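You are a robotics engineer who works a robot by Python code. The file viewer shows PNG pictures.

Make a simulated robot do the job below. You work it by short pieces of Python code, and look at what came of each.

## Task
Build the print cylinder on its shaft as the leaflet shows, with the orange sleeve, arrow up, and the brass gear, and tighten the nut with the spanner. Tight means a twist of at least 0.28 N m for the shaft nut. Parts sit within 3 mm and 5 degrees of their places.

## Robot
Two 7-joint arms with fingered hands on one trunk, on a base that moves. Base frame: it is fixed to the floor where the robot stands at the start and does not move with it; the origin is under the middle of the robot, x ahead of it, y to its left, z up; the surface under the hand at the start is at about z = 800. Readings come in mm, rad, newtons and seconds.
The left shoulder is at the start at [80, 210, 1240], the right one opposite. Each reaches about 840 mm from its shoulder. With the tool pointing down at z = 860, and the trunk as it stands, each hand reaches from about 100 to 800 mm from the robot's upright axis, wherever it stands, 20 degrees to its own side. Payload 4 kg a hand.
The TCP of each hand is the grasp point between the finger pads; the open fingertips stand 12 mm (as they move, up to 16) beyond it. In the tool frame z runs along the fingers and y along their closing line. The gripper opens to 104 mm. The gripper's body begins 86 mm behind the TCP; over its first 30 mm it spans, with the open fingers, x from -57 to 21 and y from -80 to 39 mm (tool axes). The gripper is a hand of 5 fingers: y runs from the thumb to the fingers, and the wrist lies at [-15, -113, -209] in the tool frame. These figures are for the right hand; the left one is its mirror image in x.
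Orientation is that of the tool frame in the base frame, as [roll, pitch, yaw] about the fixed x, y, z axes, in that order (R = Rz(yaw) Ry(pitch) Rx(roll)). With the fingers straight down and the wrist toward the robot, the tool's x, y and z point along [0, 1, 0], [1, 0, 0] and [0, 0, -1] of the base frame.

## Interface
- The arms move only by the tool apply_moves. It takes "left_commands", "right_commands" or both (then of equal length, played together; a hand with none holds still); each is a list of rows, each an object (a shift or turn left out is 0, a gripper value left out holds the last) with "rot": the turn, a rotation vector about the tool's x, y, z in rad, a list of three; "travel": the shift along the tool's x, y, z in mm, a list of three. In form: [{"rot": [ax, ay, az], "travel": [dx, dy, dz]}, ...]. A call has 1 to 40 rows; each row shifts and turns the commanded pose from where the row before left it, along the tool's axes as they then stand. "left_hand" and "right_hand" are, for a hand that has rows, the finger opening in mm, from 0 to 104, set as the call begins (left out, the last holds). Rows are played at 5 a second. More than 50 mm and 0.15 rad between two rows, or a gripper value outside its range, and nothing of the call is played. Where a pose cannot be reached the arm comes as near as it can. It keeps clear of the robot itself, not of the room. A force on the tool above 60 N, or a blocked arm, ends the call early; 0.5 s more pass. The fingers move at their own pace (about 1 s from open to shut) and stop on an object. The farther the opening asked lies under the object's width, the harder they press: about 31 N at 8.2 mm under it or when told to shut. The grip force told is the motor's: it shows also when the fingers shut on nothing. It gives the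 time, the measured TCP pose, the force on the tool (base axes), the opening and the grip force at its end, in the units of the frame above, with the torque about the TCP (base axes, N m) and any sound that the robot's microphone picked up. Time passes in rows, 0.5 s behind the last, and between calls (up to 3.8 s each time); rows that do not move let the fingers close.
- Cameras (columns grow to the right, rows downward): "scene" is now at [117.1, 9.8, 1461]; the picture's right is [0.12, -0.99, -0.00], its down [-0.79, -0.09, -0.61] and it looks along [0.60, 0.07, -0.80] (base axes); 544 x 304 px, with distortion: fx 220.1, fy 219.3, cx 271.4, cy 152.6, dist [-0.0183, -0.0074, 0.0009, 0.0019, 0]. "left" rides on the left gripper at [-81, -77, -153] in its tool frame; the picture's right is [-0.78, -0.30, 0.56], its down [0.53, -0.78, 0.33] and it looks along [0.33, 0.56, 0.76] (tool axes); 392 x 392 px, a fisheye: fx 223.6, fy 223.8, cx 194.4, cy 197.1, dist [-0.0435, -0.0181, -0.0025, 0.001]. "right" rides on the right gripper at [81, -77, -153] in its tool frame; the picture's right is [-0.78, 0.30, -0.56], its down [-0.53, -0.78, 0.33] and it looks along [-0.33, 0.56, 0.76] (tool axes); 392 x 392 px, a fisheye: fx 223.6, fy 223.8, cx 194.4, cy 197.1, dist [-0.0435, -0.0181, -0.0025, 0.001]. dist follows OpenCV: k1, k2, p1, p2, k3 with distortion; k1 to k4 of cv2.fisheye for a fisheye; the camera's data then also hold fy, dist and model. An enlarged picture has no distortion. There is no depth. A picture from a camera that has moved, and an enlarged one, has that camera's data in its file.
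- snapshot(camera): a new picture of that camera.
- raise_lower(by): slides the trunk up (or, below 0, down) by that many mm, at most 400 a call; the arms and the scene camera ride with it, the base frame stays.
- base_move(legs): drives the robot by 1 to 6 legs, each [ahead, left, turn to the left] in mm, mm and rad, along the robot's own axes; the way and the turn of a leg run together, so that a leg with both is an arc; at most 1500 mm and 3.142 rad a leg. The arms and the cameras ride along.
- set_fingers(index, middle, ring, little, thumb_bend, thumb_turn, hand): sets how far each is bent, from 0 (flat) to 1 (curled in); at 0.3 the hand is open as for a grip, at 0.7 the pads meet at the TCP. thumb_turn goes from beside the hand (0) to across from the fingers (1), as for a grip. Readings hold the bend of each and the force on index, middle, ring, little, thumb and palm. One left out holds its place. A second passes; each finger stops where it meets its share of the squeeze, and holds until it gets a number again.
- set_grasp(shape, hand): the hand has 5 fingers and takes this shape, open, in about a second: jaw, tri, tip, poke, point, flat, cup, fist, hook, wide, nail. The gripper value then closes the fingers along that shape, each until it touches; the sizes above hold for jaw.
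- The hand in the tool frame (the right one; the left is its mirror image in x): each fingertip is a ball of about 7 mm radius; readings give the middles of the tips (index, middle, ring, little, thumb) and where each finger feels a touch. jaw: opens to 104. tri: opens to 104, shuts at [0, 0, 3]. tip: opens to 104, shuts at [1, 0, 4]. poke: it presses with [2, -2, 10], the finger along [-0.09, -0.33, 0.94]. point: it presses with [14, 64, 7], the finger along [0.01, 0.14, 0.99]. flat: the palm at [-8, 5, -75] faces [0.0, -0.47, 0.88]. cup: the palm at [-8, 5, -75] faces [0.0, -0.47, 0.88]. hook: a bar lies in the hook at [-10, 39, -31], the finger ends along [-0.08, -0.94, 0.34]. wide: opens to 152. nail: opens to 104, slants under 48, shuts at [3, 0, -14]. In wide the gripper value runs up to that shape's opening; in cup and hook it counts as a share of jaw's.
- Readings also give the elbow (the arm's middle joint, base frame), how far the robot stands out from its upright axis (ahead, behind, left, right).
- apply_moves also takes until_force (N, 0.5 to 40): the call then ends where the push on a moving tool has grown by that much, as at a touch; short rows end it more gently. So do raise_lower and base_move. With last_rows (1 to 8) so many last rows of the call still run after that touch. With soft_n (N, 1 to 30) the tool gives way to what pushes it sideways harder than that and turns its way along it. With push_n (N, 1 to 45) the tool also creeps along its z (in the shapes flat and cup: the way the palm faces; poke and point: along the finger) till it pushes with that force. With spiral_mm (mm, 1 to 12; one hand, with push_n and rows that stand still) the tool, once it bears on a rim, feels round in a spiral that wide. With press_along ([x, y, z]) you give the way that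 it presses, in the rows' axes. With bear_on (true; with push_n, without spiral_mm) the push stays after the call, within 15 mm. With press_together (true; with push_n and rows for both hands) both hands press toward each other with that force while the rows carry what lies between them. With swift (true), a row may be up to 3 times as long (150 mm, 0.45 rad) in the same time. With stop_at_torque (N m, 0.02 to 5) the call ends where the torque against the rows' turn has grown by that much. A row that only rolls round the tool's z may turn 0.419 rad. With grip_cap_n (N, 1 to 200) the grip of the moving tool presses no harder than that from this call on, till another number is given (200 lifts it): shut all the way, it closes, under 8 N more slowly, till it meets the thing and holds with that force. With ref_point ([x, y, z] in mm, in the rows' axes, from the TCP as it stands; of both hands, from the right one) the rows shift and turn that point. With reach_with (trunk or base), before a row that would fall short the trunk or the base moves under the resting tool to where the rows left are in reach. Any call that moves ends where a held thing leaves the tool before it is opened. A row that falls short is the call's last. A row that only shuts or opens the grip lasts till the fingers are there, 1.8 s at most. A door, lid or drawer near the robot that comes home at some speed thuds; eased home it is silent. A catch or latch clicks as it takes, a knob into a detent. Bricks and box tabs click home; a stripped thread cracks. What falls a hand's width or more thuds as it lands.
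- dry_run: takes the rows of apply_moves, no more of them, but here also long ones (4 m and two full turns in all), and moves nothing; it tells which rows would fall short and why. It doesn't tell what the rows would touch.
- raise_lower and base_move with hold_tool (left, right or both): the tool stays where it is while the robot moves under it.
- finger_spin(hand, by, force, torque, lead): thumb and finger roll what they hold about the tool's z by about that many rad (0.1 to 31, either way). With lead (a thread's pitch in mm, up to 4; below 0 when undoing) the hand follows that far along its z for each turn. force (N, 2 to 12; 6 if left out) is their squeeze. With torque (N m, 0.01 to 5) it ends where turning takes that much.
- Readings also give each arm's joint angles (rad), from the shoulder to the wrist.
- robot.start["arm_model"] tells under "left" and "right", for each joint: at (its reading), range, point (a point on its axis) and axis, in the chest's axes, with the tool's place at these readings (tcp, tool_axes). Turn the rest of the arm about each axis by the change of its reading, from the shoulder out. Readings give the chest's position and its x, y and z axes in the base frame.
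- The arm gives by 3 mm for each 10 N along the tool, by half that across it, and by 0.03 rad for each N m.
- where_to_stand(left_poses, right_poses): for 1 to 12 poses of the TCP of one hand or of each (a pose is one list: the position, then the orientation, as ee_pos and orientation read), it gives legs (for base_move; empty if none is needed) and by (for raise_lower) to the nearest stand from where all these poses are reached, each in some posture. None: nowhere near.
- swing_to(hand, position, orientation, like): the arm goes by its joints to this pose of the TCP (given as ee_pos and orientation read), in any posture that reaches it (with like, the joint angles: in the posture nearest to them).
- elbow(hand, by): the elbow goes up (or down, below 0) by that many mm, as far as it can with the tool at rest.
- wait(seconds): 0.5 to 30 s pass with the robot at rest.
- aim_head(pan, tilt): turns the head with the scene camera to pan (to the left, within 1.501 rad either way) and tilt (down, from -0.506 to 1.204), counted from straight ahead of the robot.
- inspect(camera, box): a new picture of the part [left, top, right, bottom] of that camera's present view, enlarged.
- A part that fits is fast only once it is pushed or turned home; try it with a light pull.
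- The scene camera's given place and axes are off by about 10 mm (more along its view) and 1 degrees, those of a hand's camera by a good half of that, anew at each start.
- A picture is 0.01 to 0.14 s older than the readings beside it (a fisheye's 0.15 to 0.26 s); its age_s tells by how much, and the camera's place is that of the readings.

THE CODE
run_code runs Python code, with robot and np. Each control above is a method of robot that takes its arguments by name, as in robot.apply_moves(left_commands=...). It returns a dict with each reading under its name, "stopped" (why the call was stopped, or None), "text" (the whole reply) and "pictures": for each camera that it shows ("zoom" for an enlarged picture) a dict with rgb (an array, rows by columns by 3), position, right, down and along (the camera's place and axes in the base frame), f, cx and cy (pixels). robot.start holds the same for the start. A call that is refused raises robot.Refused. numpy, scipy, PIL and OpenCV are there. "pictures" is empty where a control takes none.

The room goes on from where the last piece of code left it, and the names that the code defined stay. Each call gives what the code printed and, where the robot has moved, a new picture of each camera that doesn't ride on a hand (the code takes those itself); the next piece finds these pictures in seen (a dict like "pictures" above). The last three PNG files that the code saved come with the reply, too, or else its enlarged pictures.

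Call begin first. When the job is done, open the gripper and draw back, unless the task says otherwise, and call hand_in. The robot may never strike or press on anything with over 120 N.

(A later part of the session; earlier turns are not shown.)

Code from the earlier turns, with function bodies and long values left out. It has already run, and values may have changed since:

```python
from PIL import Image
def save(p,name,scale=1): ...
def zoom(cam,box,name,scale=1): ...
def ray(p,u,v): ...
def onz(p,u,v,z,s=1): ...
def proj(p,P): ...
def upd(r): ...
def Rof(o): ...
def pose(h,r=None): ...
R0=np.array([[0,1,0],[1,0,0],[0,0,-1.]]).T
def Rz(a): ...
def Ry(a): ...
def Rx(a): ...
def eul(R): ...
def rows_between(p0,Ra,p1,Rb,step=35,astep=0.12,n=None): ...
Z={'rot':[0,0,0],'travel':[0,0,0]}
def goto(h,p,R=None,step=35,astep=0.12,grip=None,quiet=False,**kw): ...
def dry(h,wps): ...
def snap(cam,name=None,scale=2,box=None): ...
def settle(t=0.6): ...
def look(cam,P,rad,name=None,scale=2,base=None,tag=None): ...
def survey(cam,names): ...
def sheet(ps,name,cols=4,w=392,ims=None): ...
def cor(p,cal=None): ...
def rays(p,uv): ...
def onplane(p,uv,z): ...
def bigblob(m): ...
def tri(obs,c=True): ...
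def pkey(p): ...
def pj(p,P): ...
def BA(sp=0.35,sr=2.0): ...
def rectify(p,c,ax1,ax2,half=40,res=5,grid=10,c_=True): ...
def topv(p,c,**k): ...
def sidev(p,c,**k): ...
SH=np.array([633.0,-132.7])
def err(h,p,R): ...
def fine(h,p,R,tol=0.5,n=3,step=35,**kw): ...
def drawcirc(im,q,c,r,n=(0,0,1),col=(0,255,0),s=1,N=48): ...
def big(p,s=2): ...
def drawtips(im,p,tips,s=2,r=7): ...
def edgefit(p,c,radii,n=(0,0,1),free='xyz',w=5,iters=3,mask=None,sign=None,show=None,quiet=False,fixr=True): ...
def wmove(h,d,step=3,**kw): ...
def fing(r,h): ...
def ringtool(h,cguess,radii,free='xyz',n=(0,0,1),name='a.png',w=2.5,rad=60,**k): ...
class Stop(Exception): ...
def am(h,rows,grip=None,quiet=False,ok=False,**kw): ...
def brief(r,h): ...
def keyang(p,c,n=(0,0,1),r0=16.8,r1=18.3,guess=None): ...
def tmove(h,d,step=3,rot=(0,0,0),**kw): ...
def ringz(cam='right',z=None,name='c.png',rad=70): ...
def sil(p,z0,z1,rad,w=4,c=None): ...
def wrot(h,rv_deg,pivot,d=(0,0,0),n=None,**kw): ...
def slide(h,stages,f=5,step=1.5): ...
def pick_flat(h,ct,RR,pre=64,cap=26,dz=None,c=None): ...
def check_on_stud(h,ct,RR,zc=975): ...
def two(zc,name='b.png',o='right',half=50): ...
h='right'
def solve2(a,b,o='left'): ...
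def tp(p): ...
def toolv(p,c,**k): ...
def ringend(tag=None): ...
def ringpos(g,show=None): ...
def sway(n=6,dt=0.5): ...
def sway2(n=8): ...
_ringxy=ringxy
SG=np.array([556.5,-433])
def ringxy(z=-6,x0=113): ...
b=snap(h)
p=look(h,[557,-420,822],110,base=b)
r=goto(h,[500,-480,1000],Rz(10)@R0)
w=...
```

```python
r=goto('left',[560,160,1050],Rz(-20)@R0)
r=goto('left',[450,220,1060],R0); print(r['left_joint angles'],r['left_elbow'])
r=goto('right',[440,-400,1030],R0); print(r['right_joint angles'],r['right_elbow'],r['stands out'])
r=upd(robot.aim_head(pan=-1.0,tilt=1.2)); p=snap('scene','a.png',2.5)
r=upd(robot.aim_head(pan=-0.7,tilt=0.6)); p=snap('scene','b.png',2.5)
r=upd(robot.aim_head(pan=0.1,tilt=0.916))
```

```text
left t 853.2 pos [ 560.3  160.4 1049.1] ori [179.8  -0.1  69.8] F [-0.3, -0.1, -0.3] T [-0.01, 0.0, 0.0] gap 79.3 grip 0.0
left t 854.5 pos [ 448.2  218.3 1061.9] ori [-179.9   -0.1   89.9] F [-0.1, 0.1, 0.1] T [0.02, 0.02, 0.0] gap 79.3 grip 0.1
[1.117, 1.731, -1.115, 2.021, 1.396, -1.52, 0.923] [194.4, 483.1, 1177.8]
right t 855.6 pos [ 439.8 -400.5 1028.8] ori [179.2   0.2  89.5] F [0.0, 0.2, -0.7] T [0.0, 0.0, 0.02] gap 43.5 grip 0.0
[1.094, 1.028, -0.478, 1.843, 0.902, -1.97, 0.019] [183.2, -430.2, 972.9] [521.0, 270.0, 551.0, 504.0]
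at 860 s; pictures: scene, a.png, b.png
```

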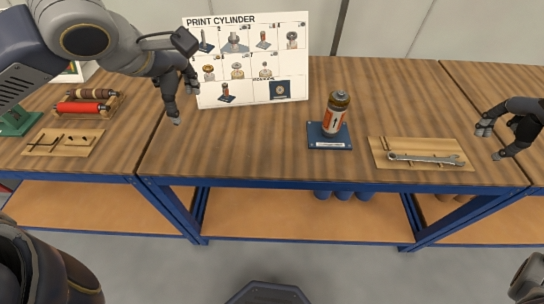

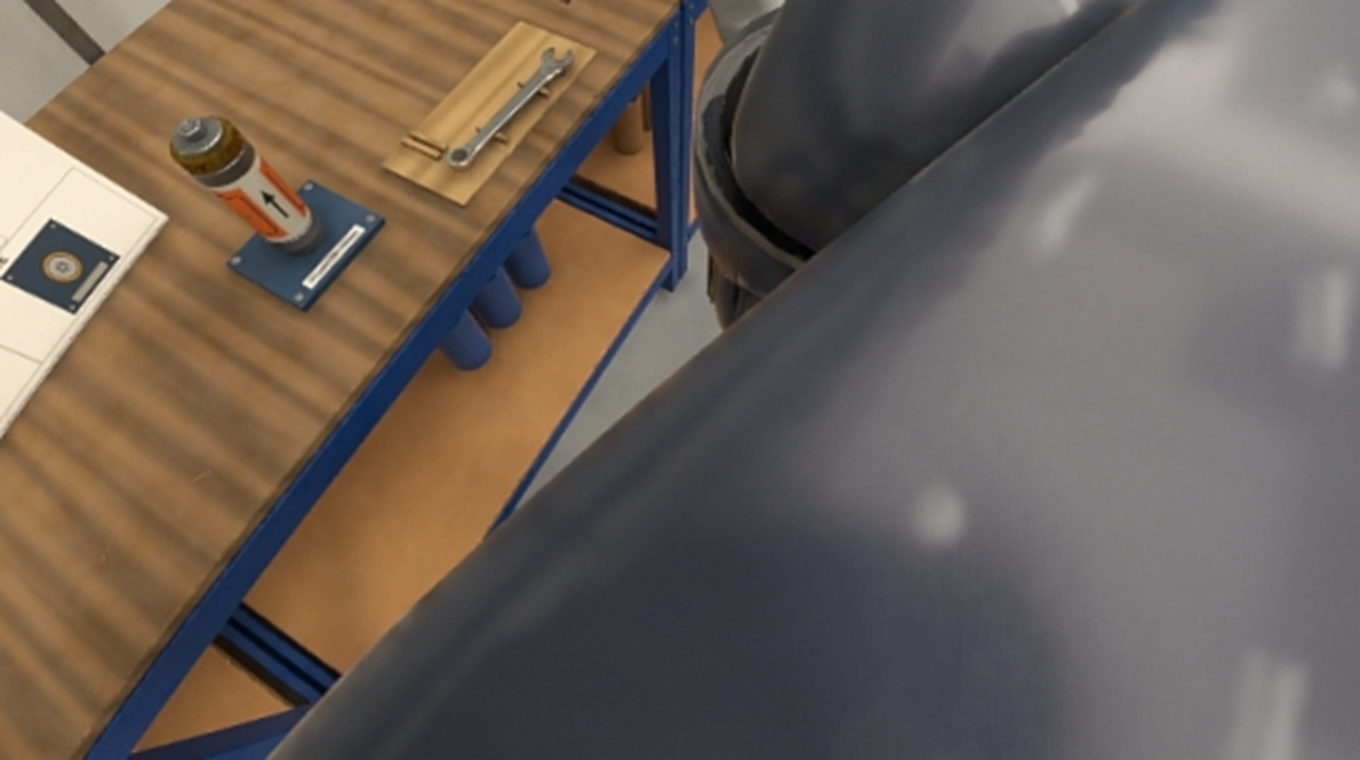

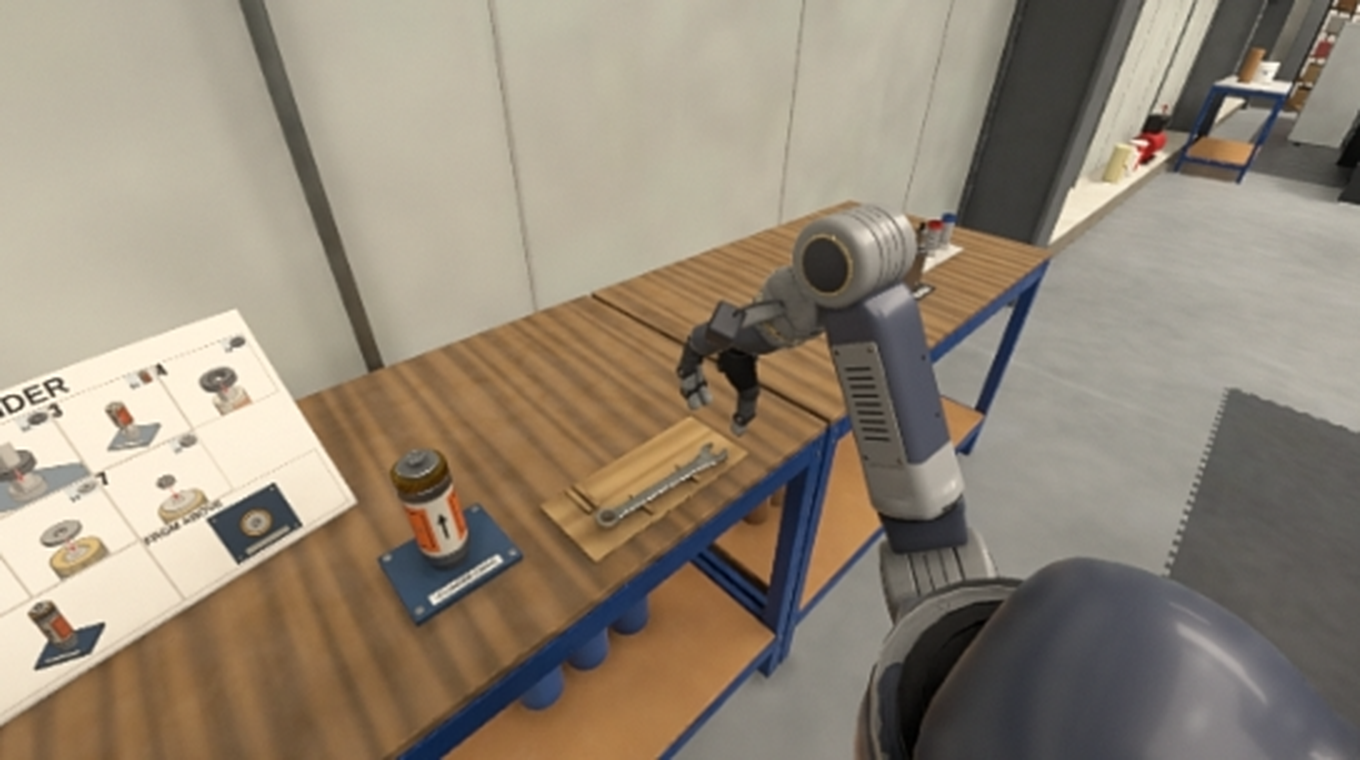

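```python
r=upd(robot.base_move(legs=[[50,-290,0]])); brief(r,'left'); brief(r,'right'); print(r['robot x, y, heading'],r['chest position'])
r=upd(robot.aim_head(pan=0.1,tilt=0.85))
h='left'
SG=np.array([557.2,-432]); Rp=Rz(1.7)@R0
dry(h,[([520,-330,1030],Rp),([*SG,900],Rp),([*SG,820],Rp),([*SG,1020],Rp),([520,-150,1030],Rz(10)@R0),([584,-53,1010],Rz(31.5)@R0),([584,-53,982],Rz(31.5)@R0),([633,-40,982],R0),([677,-51,982],Rz(-28.5)@R0),([710,-80,982],Rz(-55)@R0)])
```

```text
left t 862.7 pos [ 498.4  -68.1 1061.2] ori [-179.9   -0.2   89.9] F [-0.3, 0.3, -0.2] T [0.01, -0.02, 0.05] gap 79.3 grip 0.1
right t 862.7 pos [ 489.5 -687.4 1030. ] ori [179.4   0.   89.4] F [-0.2, 0.9, -0.6] T [0.03, 0.0, 0.02] gap 43.5 grip 0.1
[52.8, -285.1, -0.002] [52.1, -285.6, 1140.3]
every row is in reach
left fingertips at the last pose, as now bent (base frame): [[730.0, -124.0, 977.0], [744.0, -113.0, 978.0], [727.0, -60.0, 1037.0], [735.0, -53.0, 1043.0], [684.0, -42.0, 979.0]]
at 864 s; pictures: scene
```

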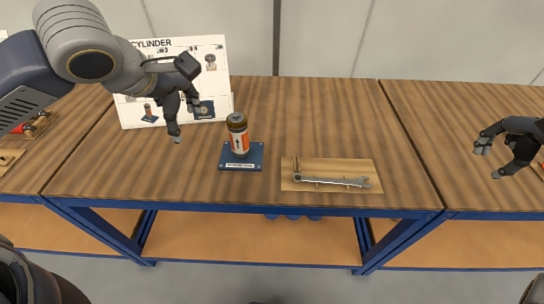

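```python
r=goto(h,[500,-330,1040],Rp,grip=44); print(r['left_joint angles'],r['left_elbow'])
r=goto(h,[*SG,900],Rp); print(r['left_joint angles'],r['left_elbow'])
r=fine(h,[*SG,842],Rp,n=1,step=15); print(r['left_joint angles'],r['left_elbow'])
settle(); p=look(h,[557,-480,822],75)
Image.fromarray(rectify(p,[557,-480,823],[0,-1,0],[-1,0,0],half=80,res=8)[320:960]).save('a.png')
p2=look('scene',[*SG,835],170,'b.png',2)
```

```text
left t 865.8 pos [ 501.9 -333.  1040. ] ori [179.9  -0.3  91.5] F [-0.2, 0.0, 0.2] T [-0.04, -0.02, -0.04] gap 43.7 grip 0.0
[0.119, 1.841, -1.41, 1.693, 1.208, -1.71, 1.55] [417.2, -21.4, 1220.9]
left t 867.9 pos [ 555.  -431.1  902.2] ori [-180.     0.2   91.9] F [-0.1, -0.4, -0.2] T [-0.01, -0.02, -0.01] gap 43.6 grip 0.1
[-0.211, 1.567, -1.689, 1.258, 0.953, -1.431, 1.587] [426.0, -119.0, 1146.7]
left t 870.5 pos [ 557.2 -432.   843.7] ori [-179.9    0.2   91.4] F [-1.2, -0.4, -0.3] T [0.01, -0.03, -0.01] gap 43.6 grip 0.0
   err [ 0.   0.  -1.7] [ 0.23 -0.14  0.31] tries 0
[-0.227, 1.449, -1.738, 1.204, 0.853, -1.347, 1.616] [426.6, -123.2, 1116.3]
at 871 s; pictures: scene, a.png, b.png
```

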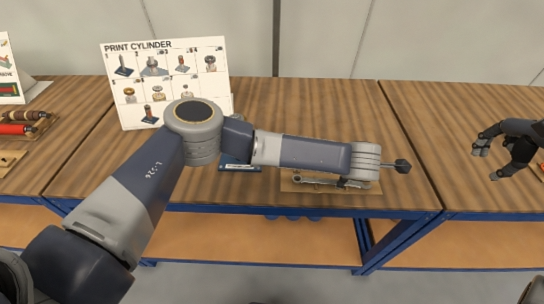

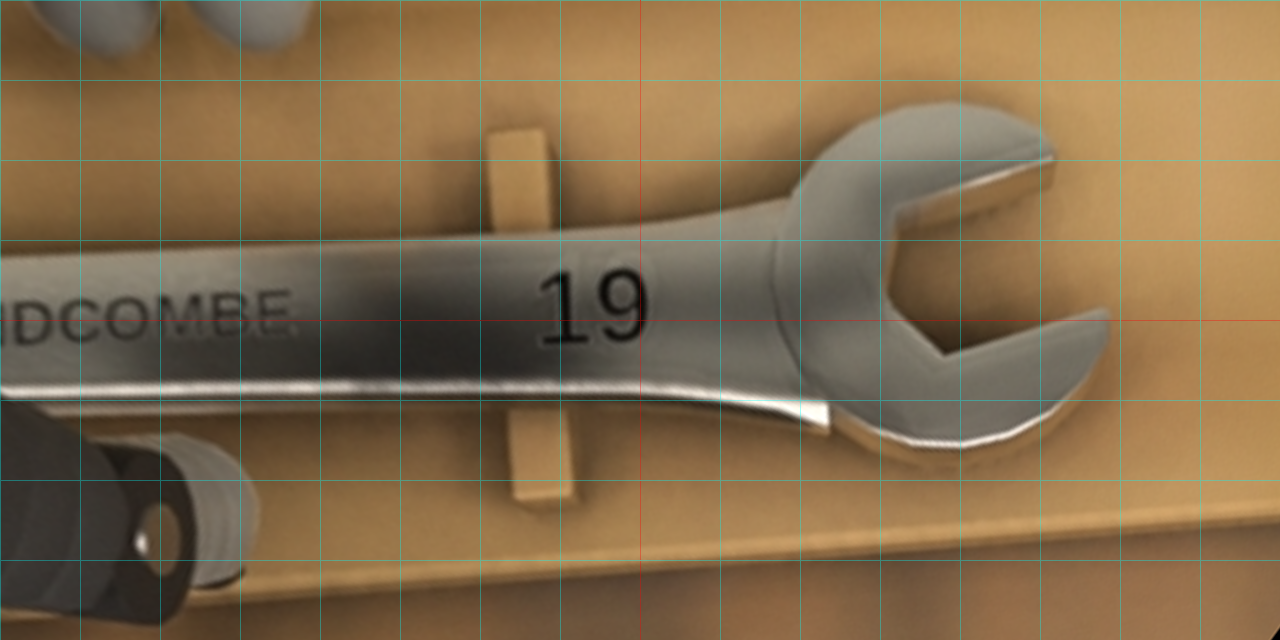

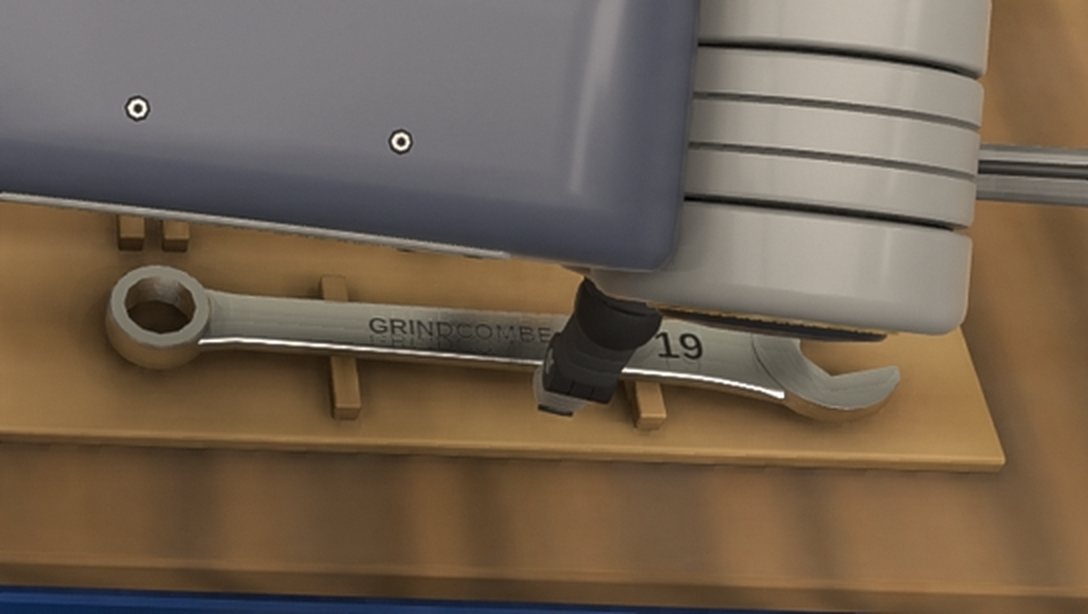

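```python
r=tmove(h,[-1.0,-0.6,14],3,until_force=3)
for i in range(14):
    r=tmove(h,[0,0,1.0],quiet=True); r=am(h,[Z]*2,quiet=True)
    if r[h+'_mean force'][2]>0.7 or max(r[h+'_finger forces'])>0.6: break
brief(r,h); fing(r,h)
r=tmove(h,[0,0,-2.3]); r=settle(); brief(r,h)
p=look(h,[*SG,820],45); Image.fromarray(toolv(p,[0,0,1],half=35,res=10,grid=5)).save('a.png')
```

```text
left t 872.6 pos [ 556.6 -433.7  827.4] ori [-179.9    0.2   91.4] F [-0.7, 0.2, -0.7] T [0.0, 0.01, 0.02] gap 43.6 grip 0.1
left t 882.5 pos [ 555.4 -433.8  819.5] ori [-180.     0.2   91.4] F [0.17, 0.3, 1.77] T [0.01, -0.04, 0.02] gap 44.3 grip 0.0
   tips [[-9.0, 29.1, 3.6], [8.9, 28.6, 4.4], [25.3, -7.5, -55.5], [37.2, -7.5, -62.1], [-0.2, -29.3, 3.2]] ff [0.8, 1.1, 0.1, 0.1, 0.0, 0.0] bend [0.53, 0.53, 0.95, 0.96, 0.53, 1.0]
left t 883.1 pos [ 556.  -432.7  820.9] ori [-179.9    0.1   91.3] F [-0.4, -0.1, -0.6] T [0.01, -0.02, 0.03] gap 43.4 grip 0.0
left t 883.7 pos [ 556.2 -432.8  821.1] ori [-179.9    0.2   91.4] F [0.02, -0.07, -0.18] T [-0.02, -0.01, 0.03] gap 44.0 grip 0.1
at 884 s; pictures: scene, a.png
```

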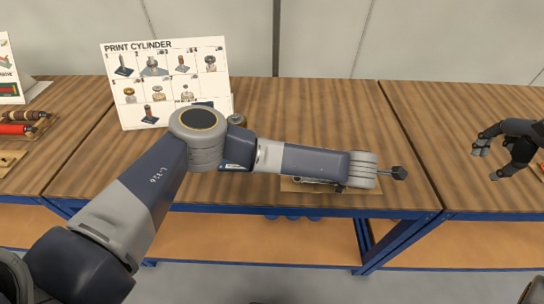

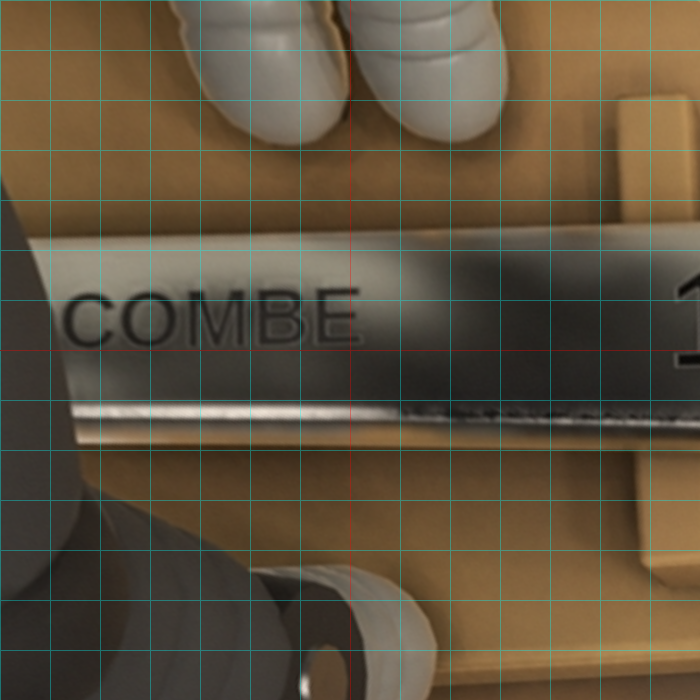

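```python
r=tmove(h,[1.3,0.6,0],quiet=True)
r=am(h,[Z]*3,grip=27,quiet=True)
r=am(h,[Z]*8,grip=0,grip_cap_n=18); fing(r,h); print(r.get(h+'_touch'))
settle(); SPICK=pose(h); print(SPICK[0])
def openv(z=-2):
    p0,Ra=pose(h); p=look(h,p0+Ra@[-88,3,z],38); return toolv(p,[-88,3,z],half=30,res=8,grid=5)
ims=[openv()]
r=tmove(h,[0,0,-7],2,quiet=True); r=settle(1.5); brief(r,h); ims.append(openv())
for i in range(2):
    r=am(h,[{'rot':[0,0,0],'travel':[0,0,s*8]} for s in (-1,1)]*4,quiet=True); r=settle(2); brief(r,h); fing(r,h); ims.append(openv())
sheet(None,'a.png',4,400,ims)
pr=look('right',[557,-440,830],130,'b.png',2)
```

```text
left t 888.3 pos [ 557.8 -432.2  822.7] ori [-179.9    0.2   91.3] F [-0.04, -0.36, 0.11] T [0.01, 0.01, -0.03] gap 16.9 grip 17.8
   tips [[-7.7, 14.7, 3.9], [8.7, 15.6, 3.2], [24.5, -4.6, -64.1], [36.5, -4.9, -70.9], [0.0, -14.9, 1.9]] ff [7.9, 7.0, 0.0, 0.0, 15.2, 0.1] bend [0.64, 0.65, 1.0, 1.0, 0.63, 1.0]
[[-7.7, 10.7, 4.0], [9.5, 9.7, 3.3], None, None, [0.0, -10.5, 2.2]]
[ 557.8 -432.2  822.7]
left t 891.8 pos [ 556.5 -431.3  828.7] ori [-179.9    0.2   91.4] F [0.24, 0.15, -1.54] T [0.0, -0.02, 0.02] gap 16.8 grip 17.9
left t 895.9 pos [ 557.4 -432.6  829.3] ori [-179.9    0.2   91.4] F [0.13, -0.13, -1.58] T [0.01, -0.01, -0.02] gap 16.6 grip 18.1
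   tips [[-8.3, 14.5, 3.3], [9.0, 13.6, 3.6], [24.6, -4.4, -66.1], [36.5, -4.9, -70.9], [-0.6, -14.6, 2.2]] ff [8.3, 6.8, 0.0, 0.0, 15.1, 0.0] bend [0.65, 0.65, 1.0, 1.0, 0.63, 1.0]
left t 899.9 pos [ 556.7 -431.9  828. ] ori [-179.9    0.2   91.4] F [-0.05, 0.25, -1.65] T [0.03, -0.01, -0.01] gap 16.7 grip 17.6
   tips [[-7.7, 13.6, 2.5], [9.0, 13.6, 3.6], [24.6, -4.4, -66.1], [36.5, -4.9, -70.9], [-0.1, -14.7, 2.5]] ff [7.7, 7.4, 0.0, 0.1, 15.0, 0.0] bend [0.65, 0.65, 1.0, 1.0, 0.63, 1.0]
at 900 s; pictures: scene, a.png, b.png
```

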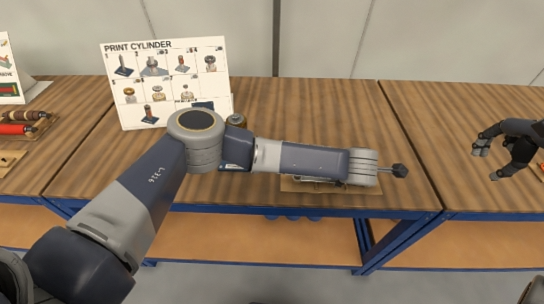

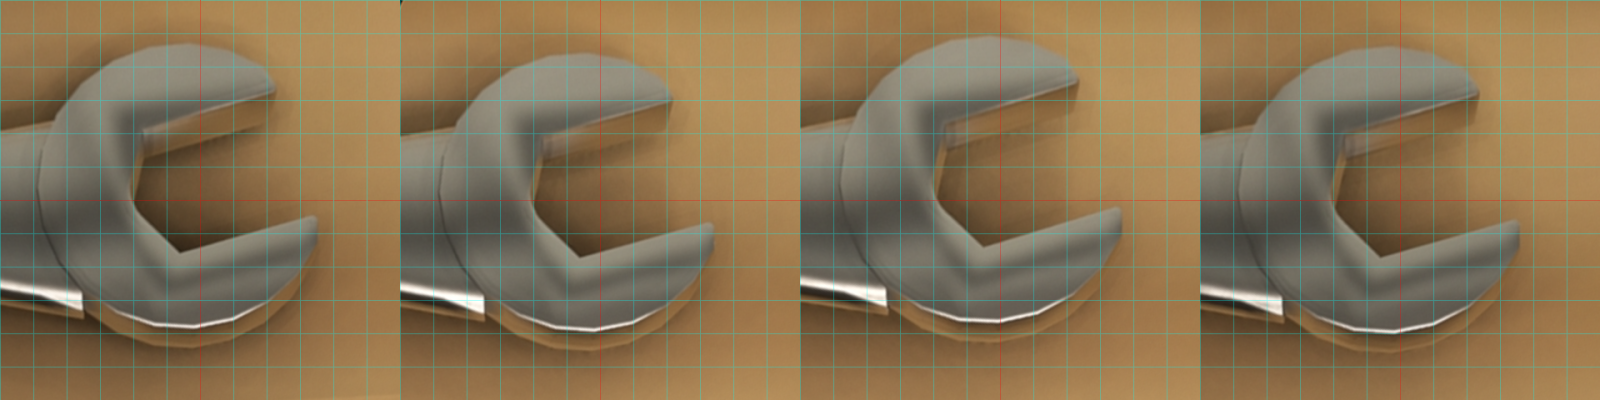

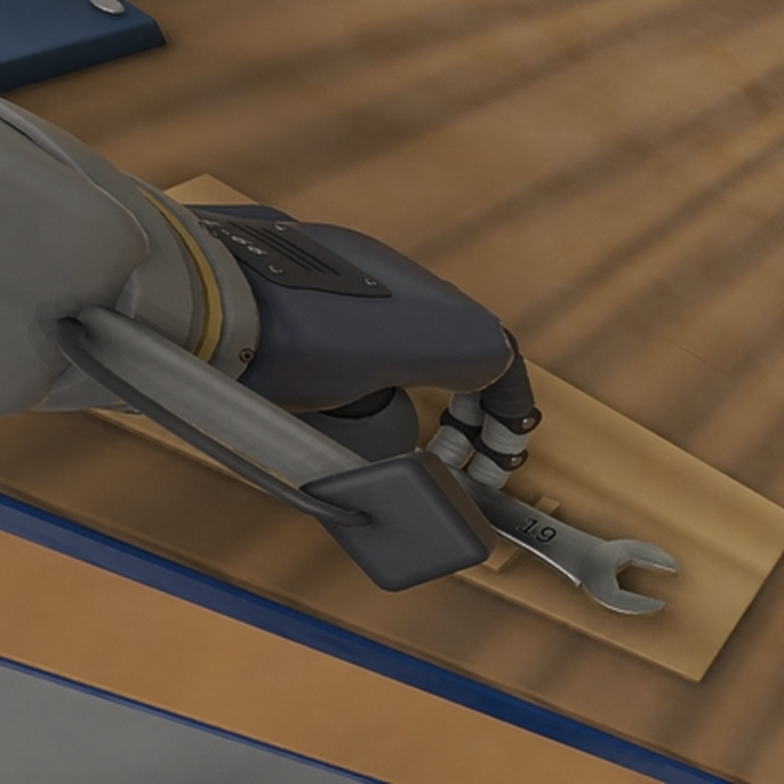

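```python
oc=np.array([-88.6,5.0,-2.0]); PHI=316.5; Rq=Rz(30.5)@R0; uj=np.array([np.cos(np.radians(PHI)),np.sin(np.radians(PHI)),0])
r=goto(h,[550,-425,870],step=6)
r=goto(h,[525,-330,1022],Rz(4)@R0,step=8); fing(r,h)
Pq=np.r_[SH,1000]-38*uj-Rq@oc; print(Pq)
r=goto(h,[535,-90,1022],Rz(12)@R0,step=9); fing(r,h)
r=goto(h,Pq+[0,0,20],Rq,step=7,astep=0.04); print(r['left_joint angles'],r['left_elbow'])
r=fine(h,Pq,Rq,step=4,n=1); fing(r,h)
Rr=Rz(60)@R0@Rx(-10); Pr=np.array([640,-380,940])
rr_=dry('right',[([580,-520,1000],Rz(35)@R0),(Pr,Rr)])
if 'every row' in rr_['text']: r=goto('right',[580,-520,1000],Rz(35)@R0); r=goto('right',Pr,Rr)
settle(1.0); _=two(988,'b.png',o='right',half=60)
p=look(h,[*SH,985],55); sheet(None,'a.png',2,700,[topv(p,[*SH,1000],half=60,res=6),topv(p,[*SH,983],half=60,res=6)])
```

```text
left t 901.7 pos [ 550.1 -423.8  870.3] ori [-179.9    0.2   91.4] F [0.4, -0.4, -1.8] T [0.0, 0.01, 0.02] gap 16.7 grip 18.2
left t 906.7 pos [ 525.9 -331.6 1023.3] ori [179.9  -0.3  93.9] F [-0.1, -0.2, -1.2] T [0.01, -0.03, 0.02] gap 16.5 grip 17.9
   tips [[-7.7, 13.6, 2.5], [8.6, 14.5, 4.1], [24.6, -4.4, -66.1], [36.5, -4.9, -70.9], [-0.2, -14.0, 2.9]] ff [7.5, 7.2, 0.0, 0.1, 14.6, 0.0] bend [0.65, 0.65, 1.0, 1.0, 0.64, 1.0]
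[556.16 -32.74 998.  ]
left t 912.7 pos [ 534.7  -89.3 1021. ] ori [179.9  -0.1 102.3] F [0.9, 0.1, -1.0] T [0.01, -0.03, -0.01] gap 16.5 grip 18.1
   tips [[-7.7, 13.6, 2.5], [8.6, 14.5, 4.1], [24.6, -4.4, -66.1], [36.5, -4.9, -70.9], [-0.2, -14.0, 2.9]] ff [7.5, 7.2, 0.0, 0.1, 14.8, 0.0] bend [0.65, 0.65, 1.0, 1.0, 0.64, 1.0]
left t 915.2 pos [ 555.6  -34.6 1016.9] ori [-179.9   -0.1  120.4] F [0.3, 0.3, -1.7] T [-0.03, -0.04, 0.01] gap 16.5 grip 18.1
[0.913, 1.644, -1.286, 1.85, 1.07, -1.724, 1.361] [298.0, 173.7, 1155.8]
left t 917.5 pos [555.  -33.3 998.3] ori [-179.9   -0.1  120.3] F [-0.1, 0.1, -1.5] T [-0.02, 0.01, -0.01] gap 16.5 grip 18.0
   err [ 1.16  0.56 -0.3 ] [ 0.03 -0.16  0.24] tries 0
   tips [[-7.7, 13.6, 2.5], [8.6, 14.5, 4.1], [24.6, -4.4, -66.1], [36.5, -4.9, -70.9], [-0.2, -14.0, 2.9]] ff [7.5, 7.2, 0.1, 0.0, 14.7, 0.0] bend [0.65, 0.65, 1.0, 1.0, 0.64, 1.0]
every row is in reach
right fingertips at the last pose, as now bent (base frame): [[648.0, -351.0, 941.0], [662.0, -360.0, 941.0], [653.0, -407.0, 994.0], [662.0, -415.0, 999.0], [625.0, -406.0, 932.0]]
right t 919.3 pos [ 578.1 -517.5  999.9] ori [179.9  -0.1 125.2] F [-0.6, 0.9, -0.1] T [0.01, -0.02, -0.01] gap 43.5 grip 0.1
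right t 921.4 pos [ 643.4 -383.6  936.6] ori [170.3  -0.2 149.8] F [0.8, -0.4, 0.1] T [-0.01, 0.02, -0.01] gap 43.4 grip 0.1
at 922 s; pictures: scene, b.png, a.png
```

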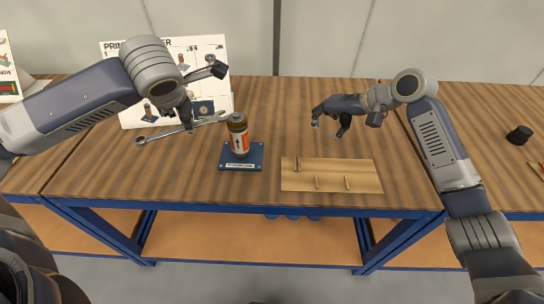

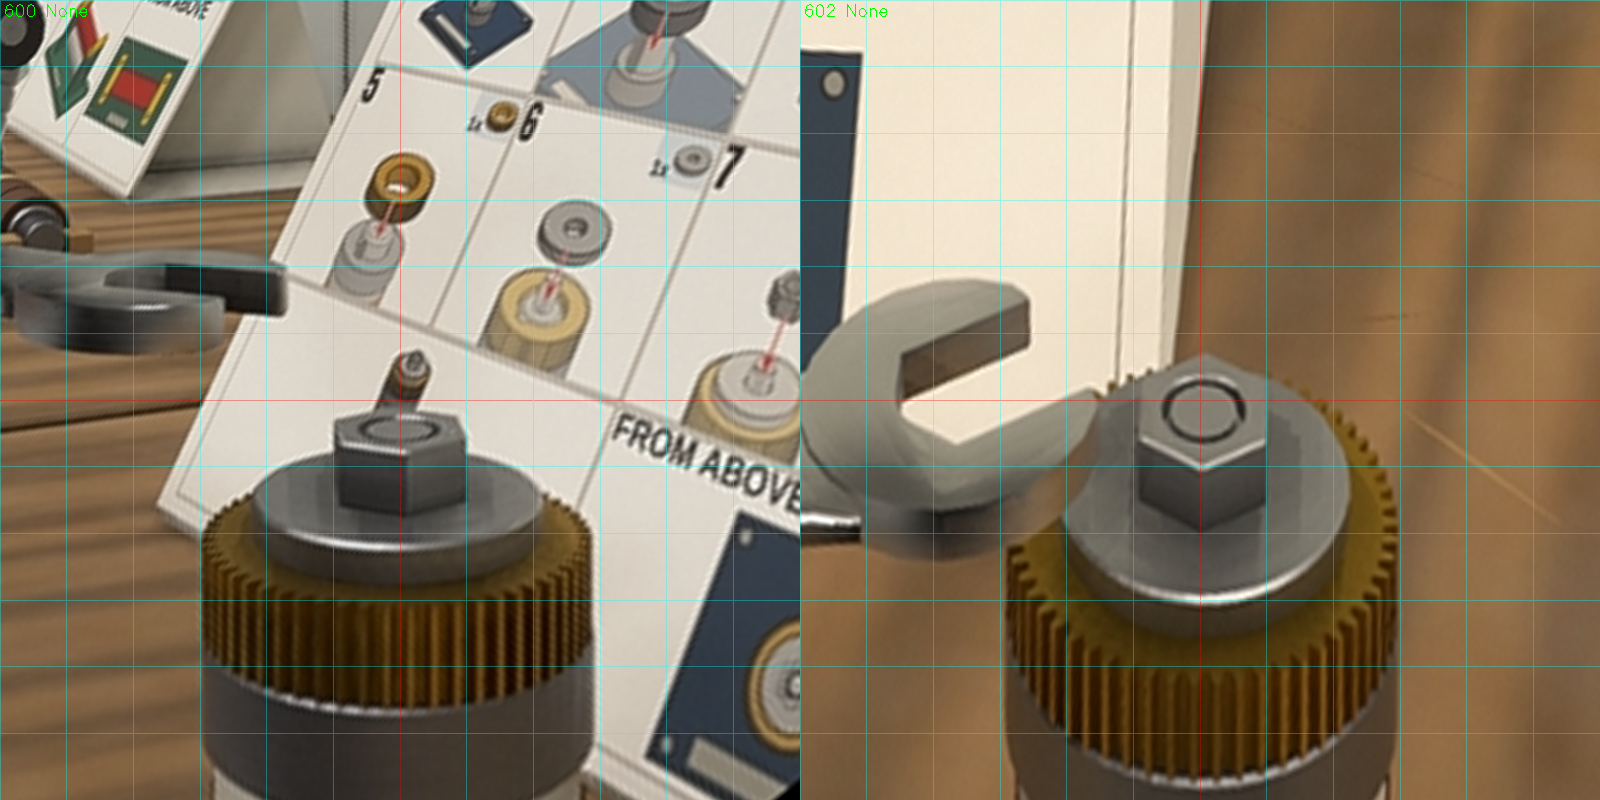

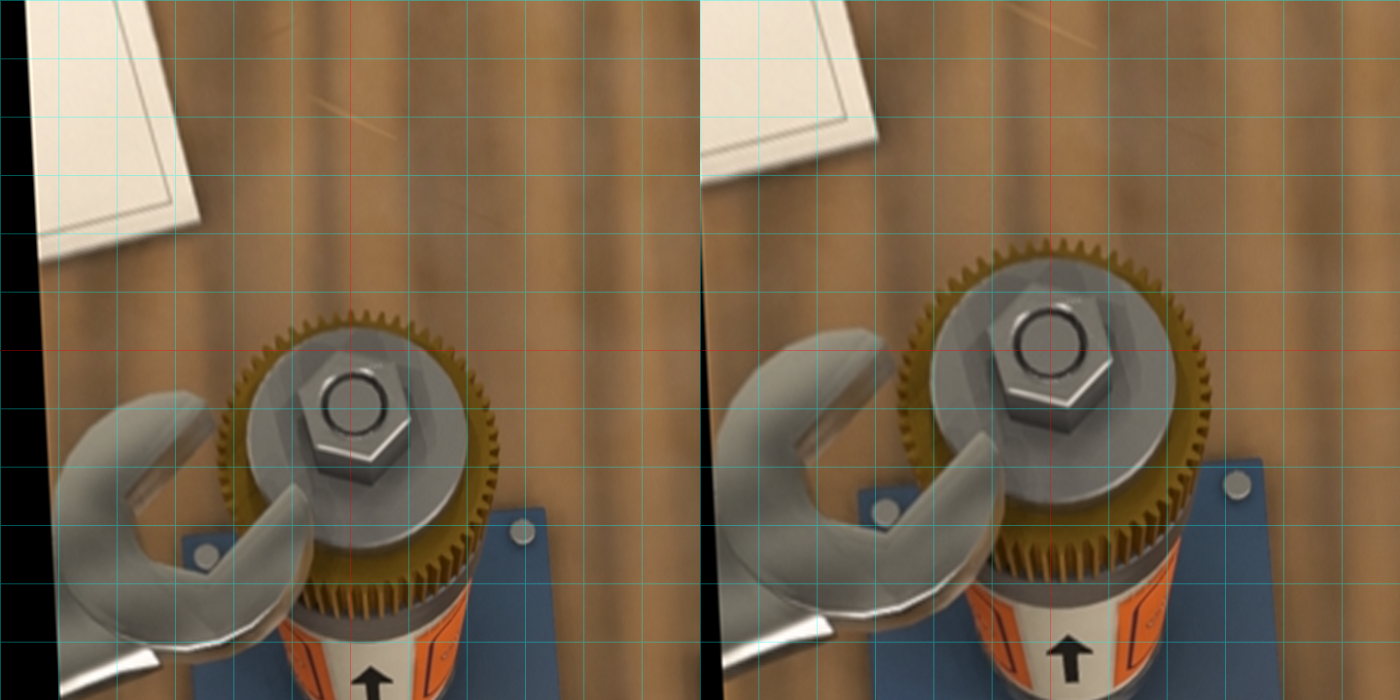

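```python
r=wmove(h,[0,0,-19],2,until_force=2.5); settle(1.0)
def jawlook(z=982.5,half=40):
    _=two(980,'b.png',o='right',half=half)
    p=look(h,[*SH,980],45); Image.fromarray(topv(p,[*SH,z],half=45,res=10,grid=5)).save('a.png'); return p
p=jawlook()
```

```text
left t 924.7 pos [556.5 -32.4 979.4] ori [179.9   0.2 120.7] F [0.4, -0.6, -1.4] T [0.02, 0.01, -0.03] gap 16.4 grip 17.6
at 926 s; pictures: scene, b.png, a.png
```

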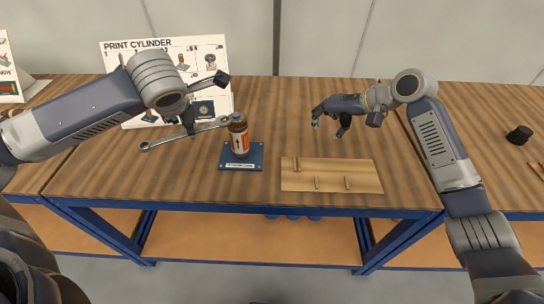

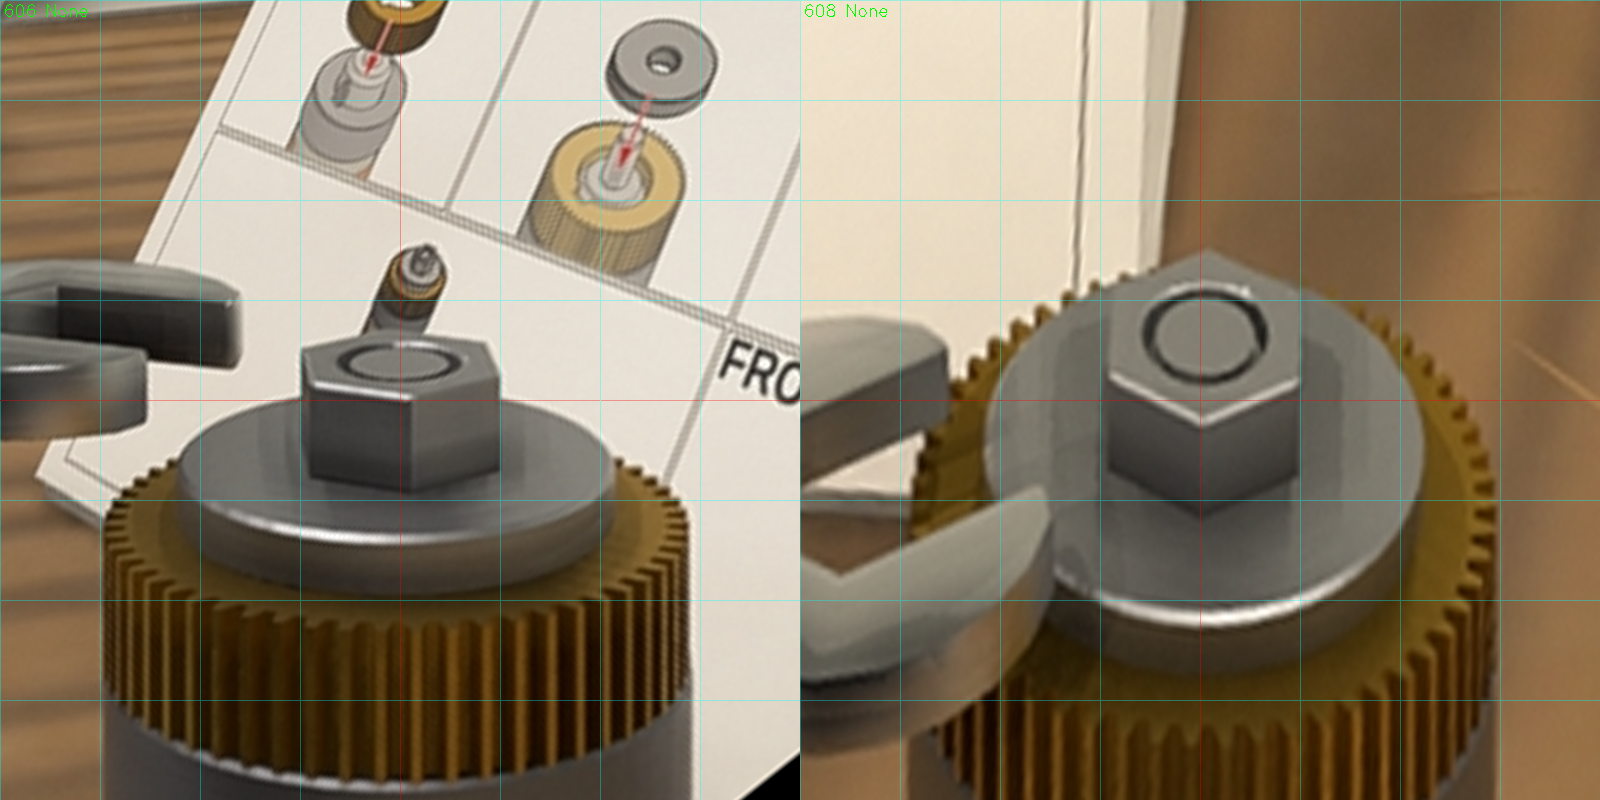

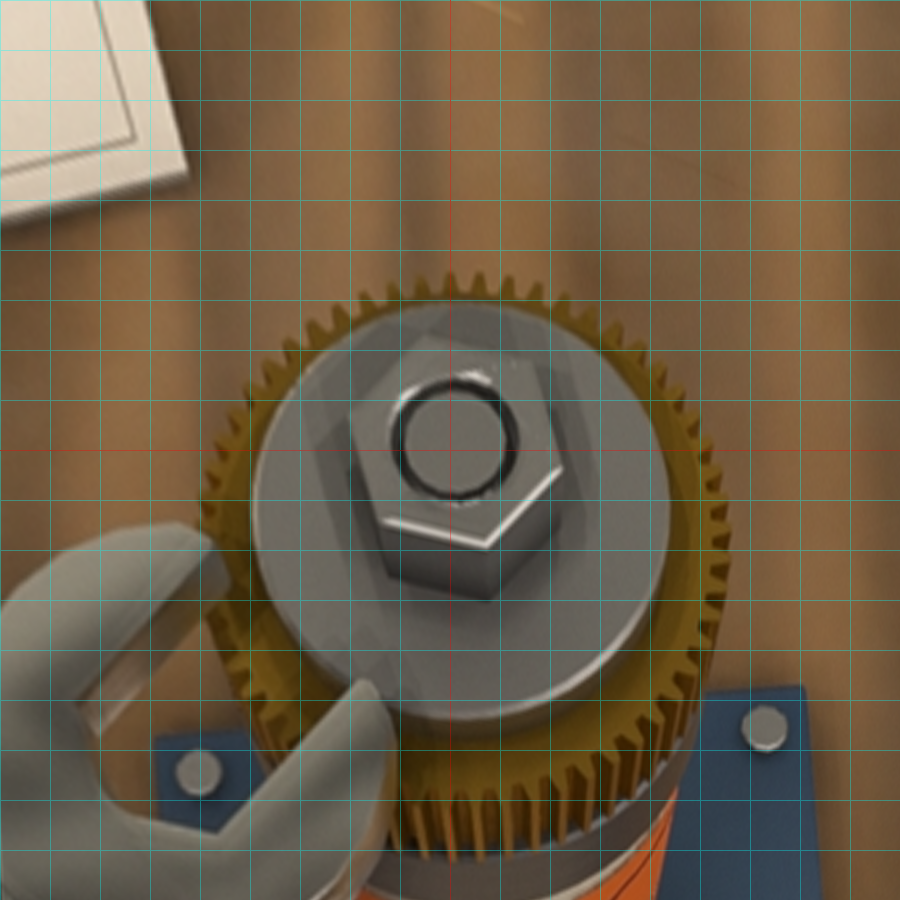

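```python
r=wmove(h,[0,0,-2.8],1,until_force=2.5)
r=wmove(h,15*uj,1.2,until_force=2.5); settle(1.0)
p=jawlook()
```

```text
left t 926.6 pos [555.1 -32.4 975.9] ori [179.9   0.2 120.7] F [-0.1, -0.3, -1.9] T [0.02, 0.0, -0.02] gap 16.6 grip 17.4
left t 929.4 pos [567.1 -43.  975.3] ori [179.9   0.2 120.7] F [-0.4, -0.3, -2.6] T [0.01, 0.0, 0.02] gap 16.6 grip 18.4
at 930 s; pictures: scene, b.png, a.png
```

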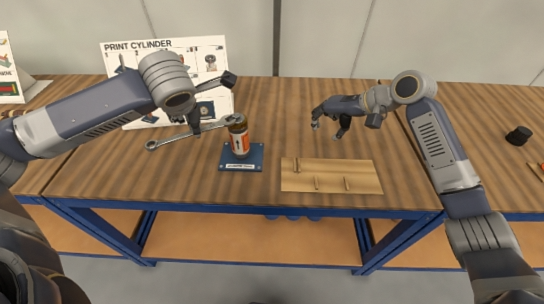

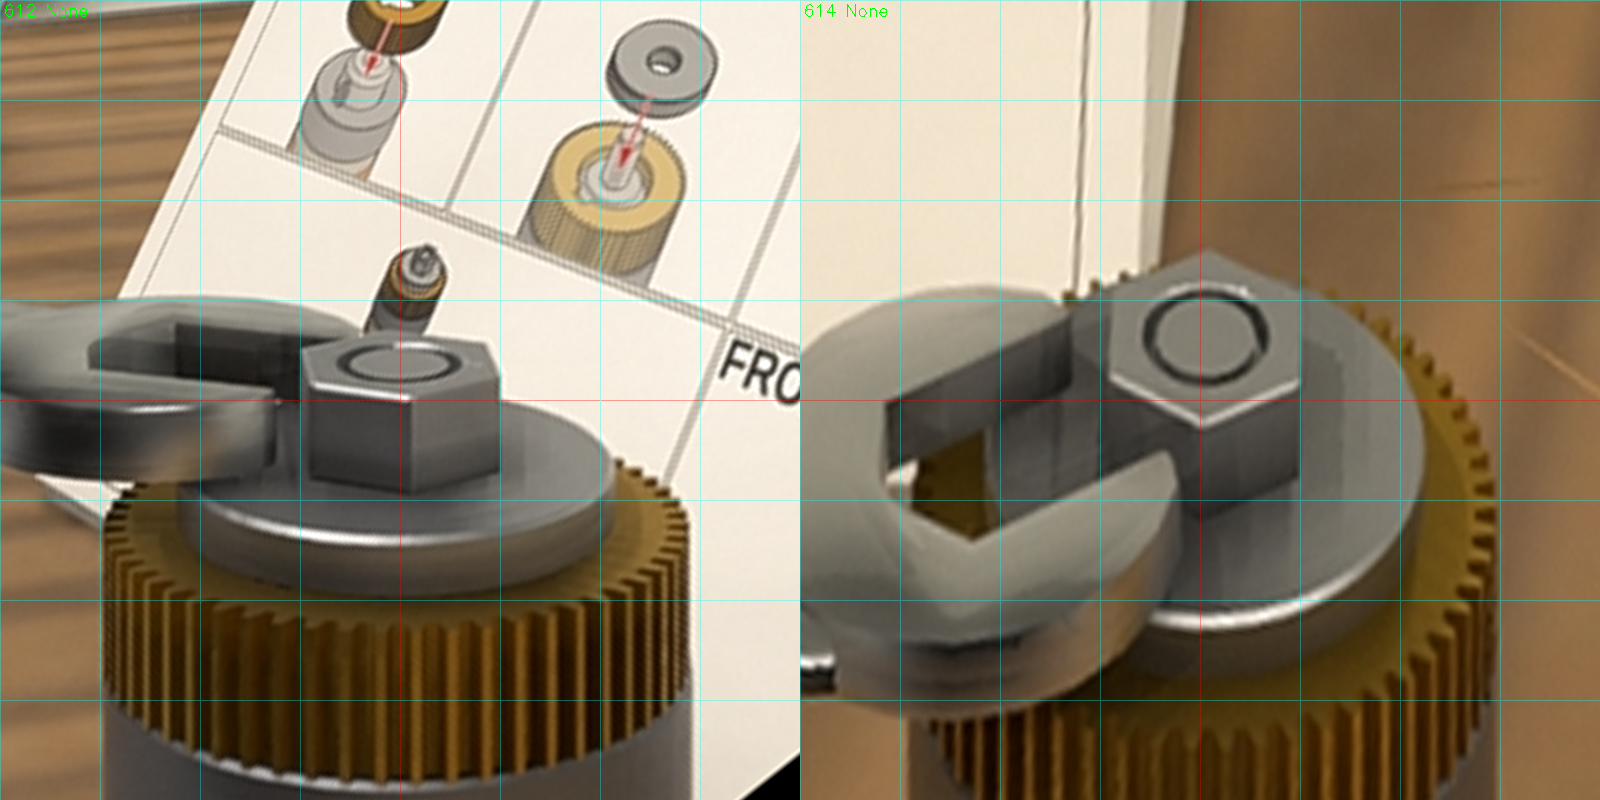

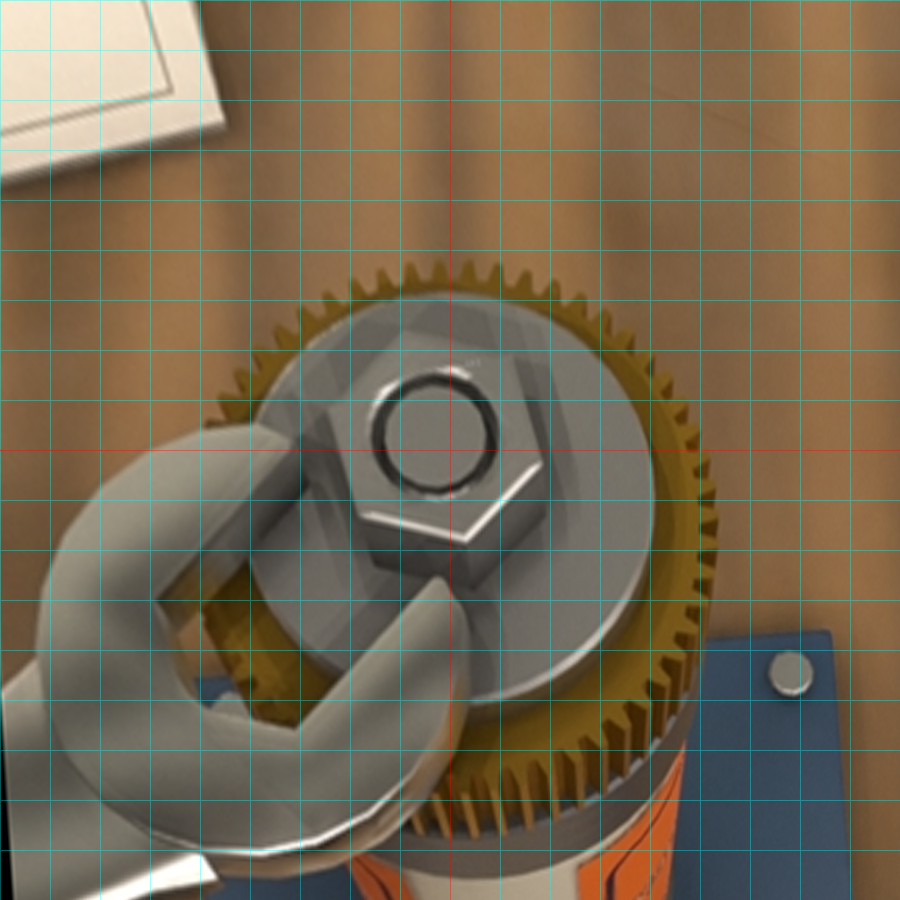

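```python
r=wrot(h,[0,0,-2.0],[*SH,978],[0,0,0.3],n=3)
uj=np.array([np.cos(np.radians(316)),np.sin(np.radians(316)),0])
r=wmove(h,11*uj,0.8,until_force=2.5); r=settle(0.8); brief(r,h)
if np.linalg.norm(r[h+'_mean force'][:2])<1.2:
    r=wmove(h,12.5*uj,0.8,until_force=2.5); r=settle(0.8); brief(r,h)
fing(r,h); p=jawlook()
```

```text
left t 931.3 pos [569.4 -41.1 976.7] ori [-180.     0.2  118.7] F [-0.4, 0.4, -2.9] T [0.0, 0.02, -0.02] gap 16.6 grip 18.0
left t 933.2 pos [571.6 -43.4 976.3] ori [179.9   0.2 118.8] F [-1.2, 2.0, -1.4] T [-0.01, -0.02, 0.01] gap 16.5 grip 17.7
   >> stopped in row 7 (left hand): the force on the tool changed by as much as was asked; the commanded pose now lies on the row's line, as far along as the tool got
left t 934.0 pos [572.1 -42.5 977.5] ori [-180.     0.1  118.6] F [-1.48, 2.05, -1.71] T [0.02, -0.03, 0.06] gap 16.5 grip 18.1
   tips [[-7.7, 13.6, 2.5], [8.6, 14.5, 4.1], [24.6, -4.4, -66.1], [36.5, -4.9, -70.9], [1.4, -14.2, 1.4]] ff [7.5, 7.7, 0.1, 0.0, 15.2, 0.0] bend [0.65, 0.65, 1.0, 1.0, 0.63, 1.0]
at 934 s; pictures: scene, b.png, a.png
```

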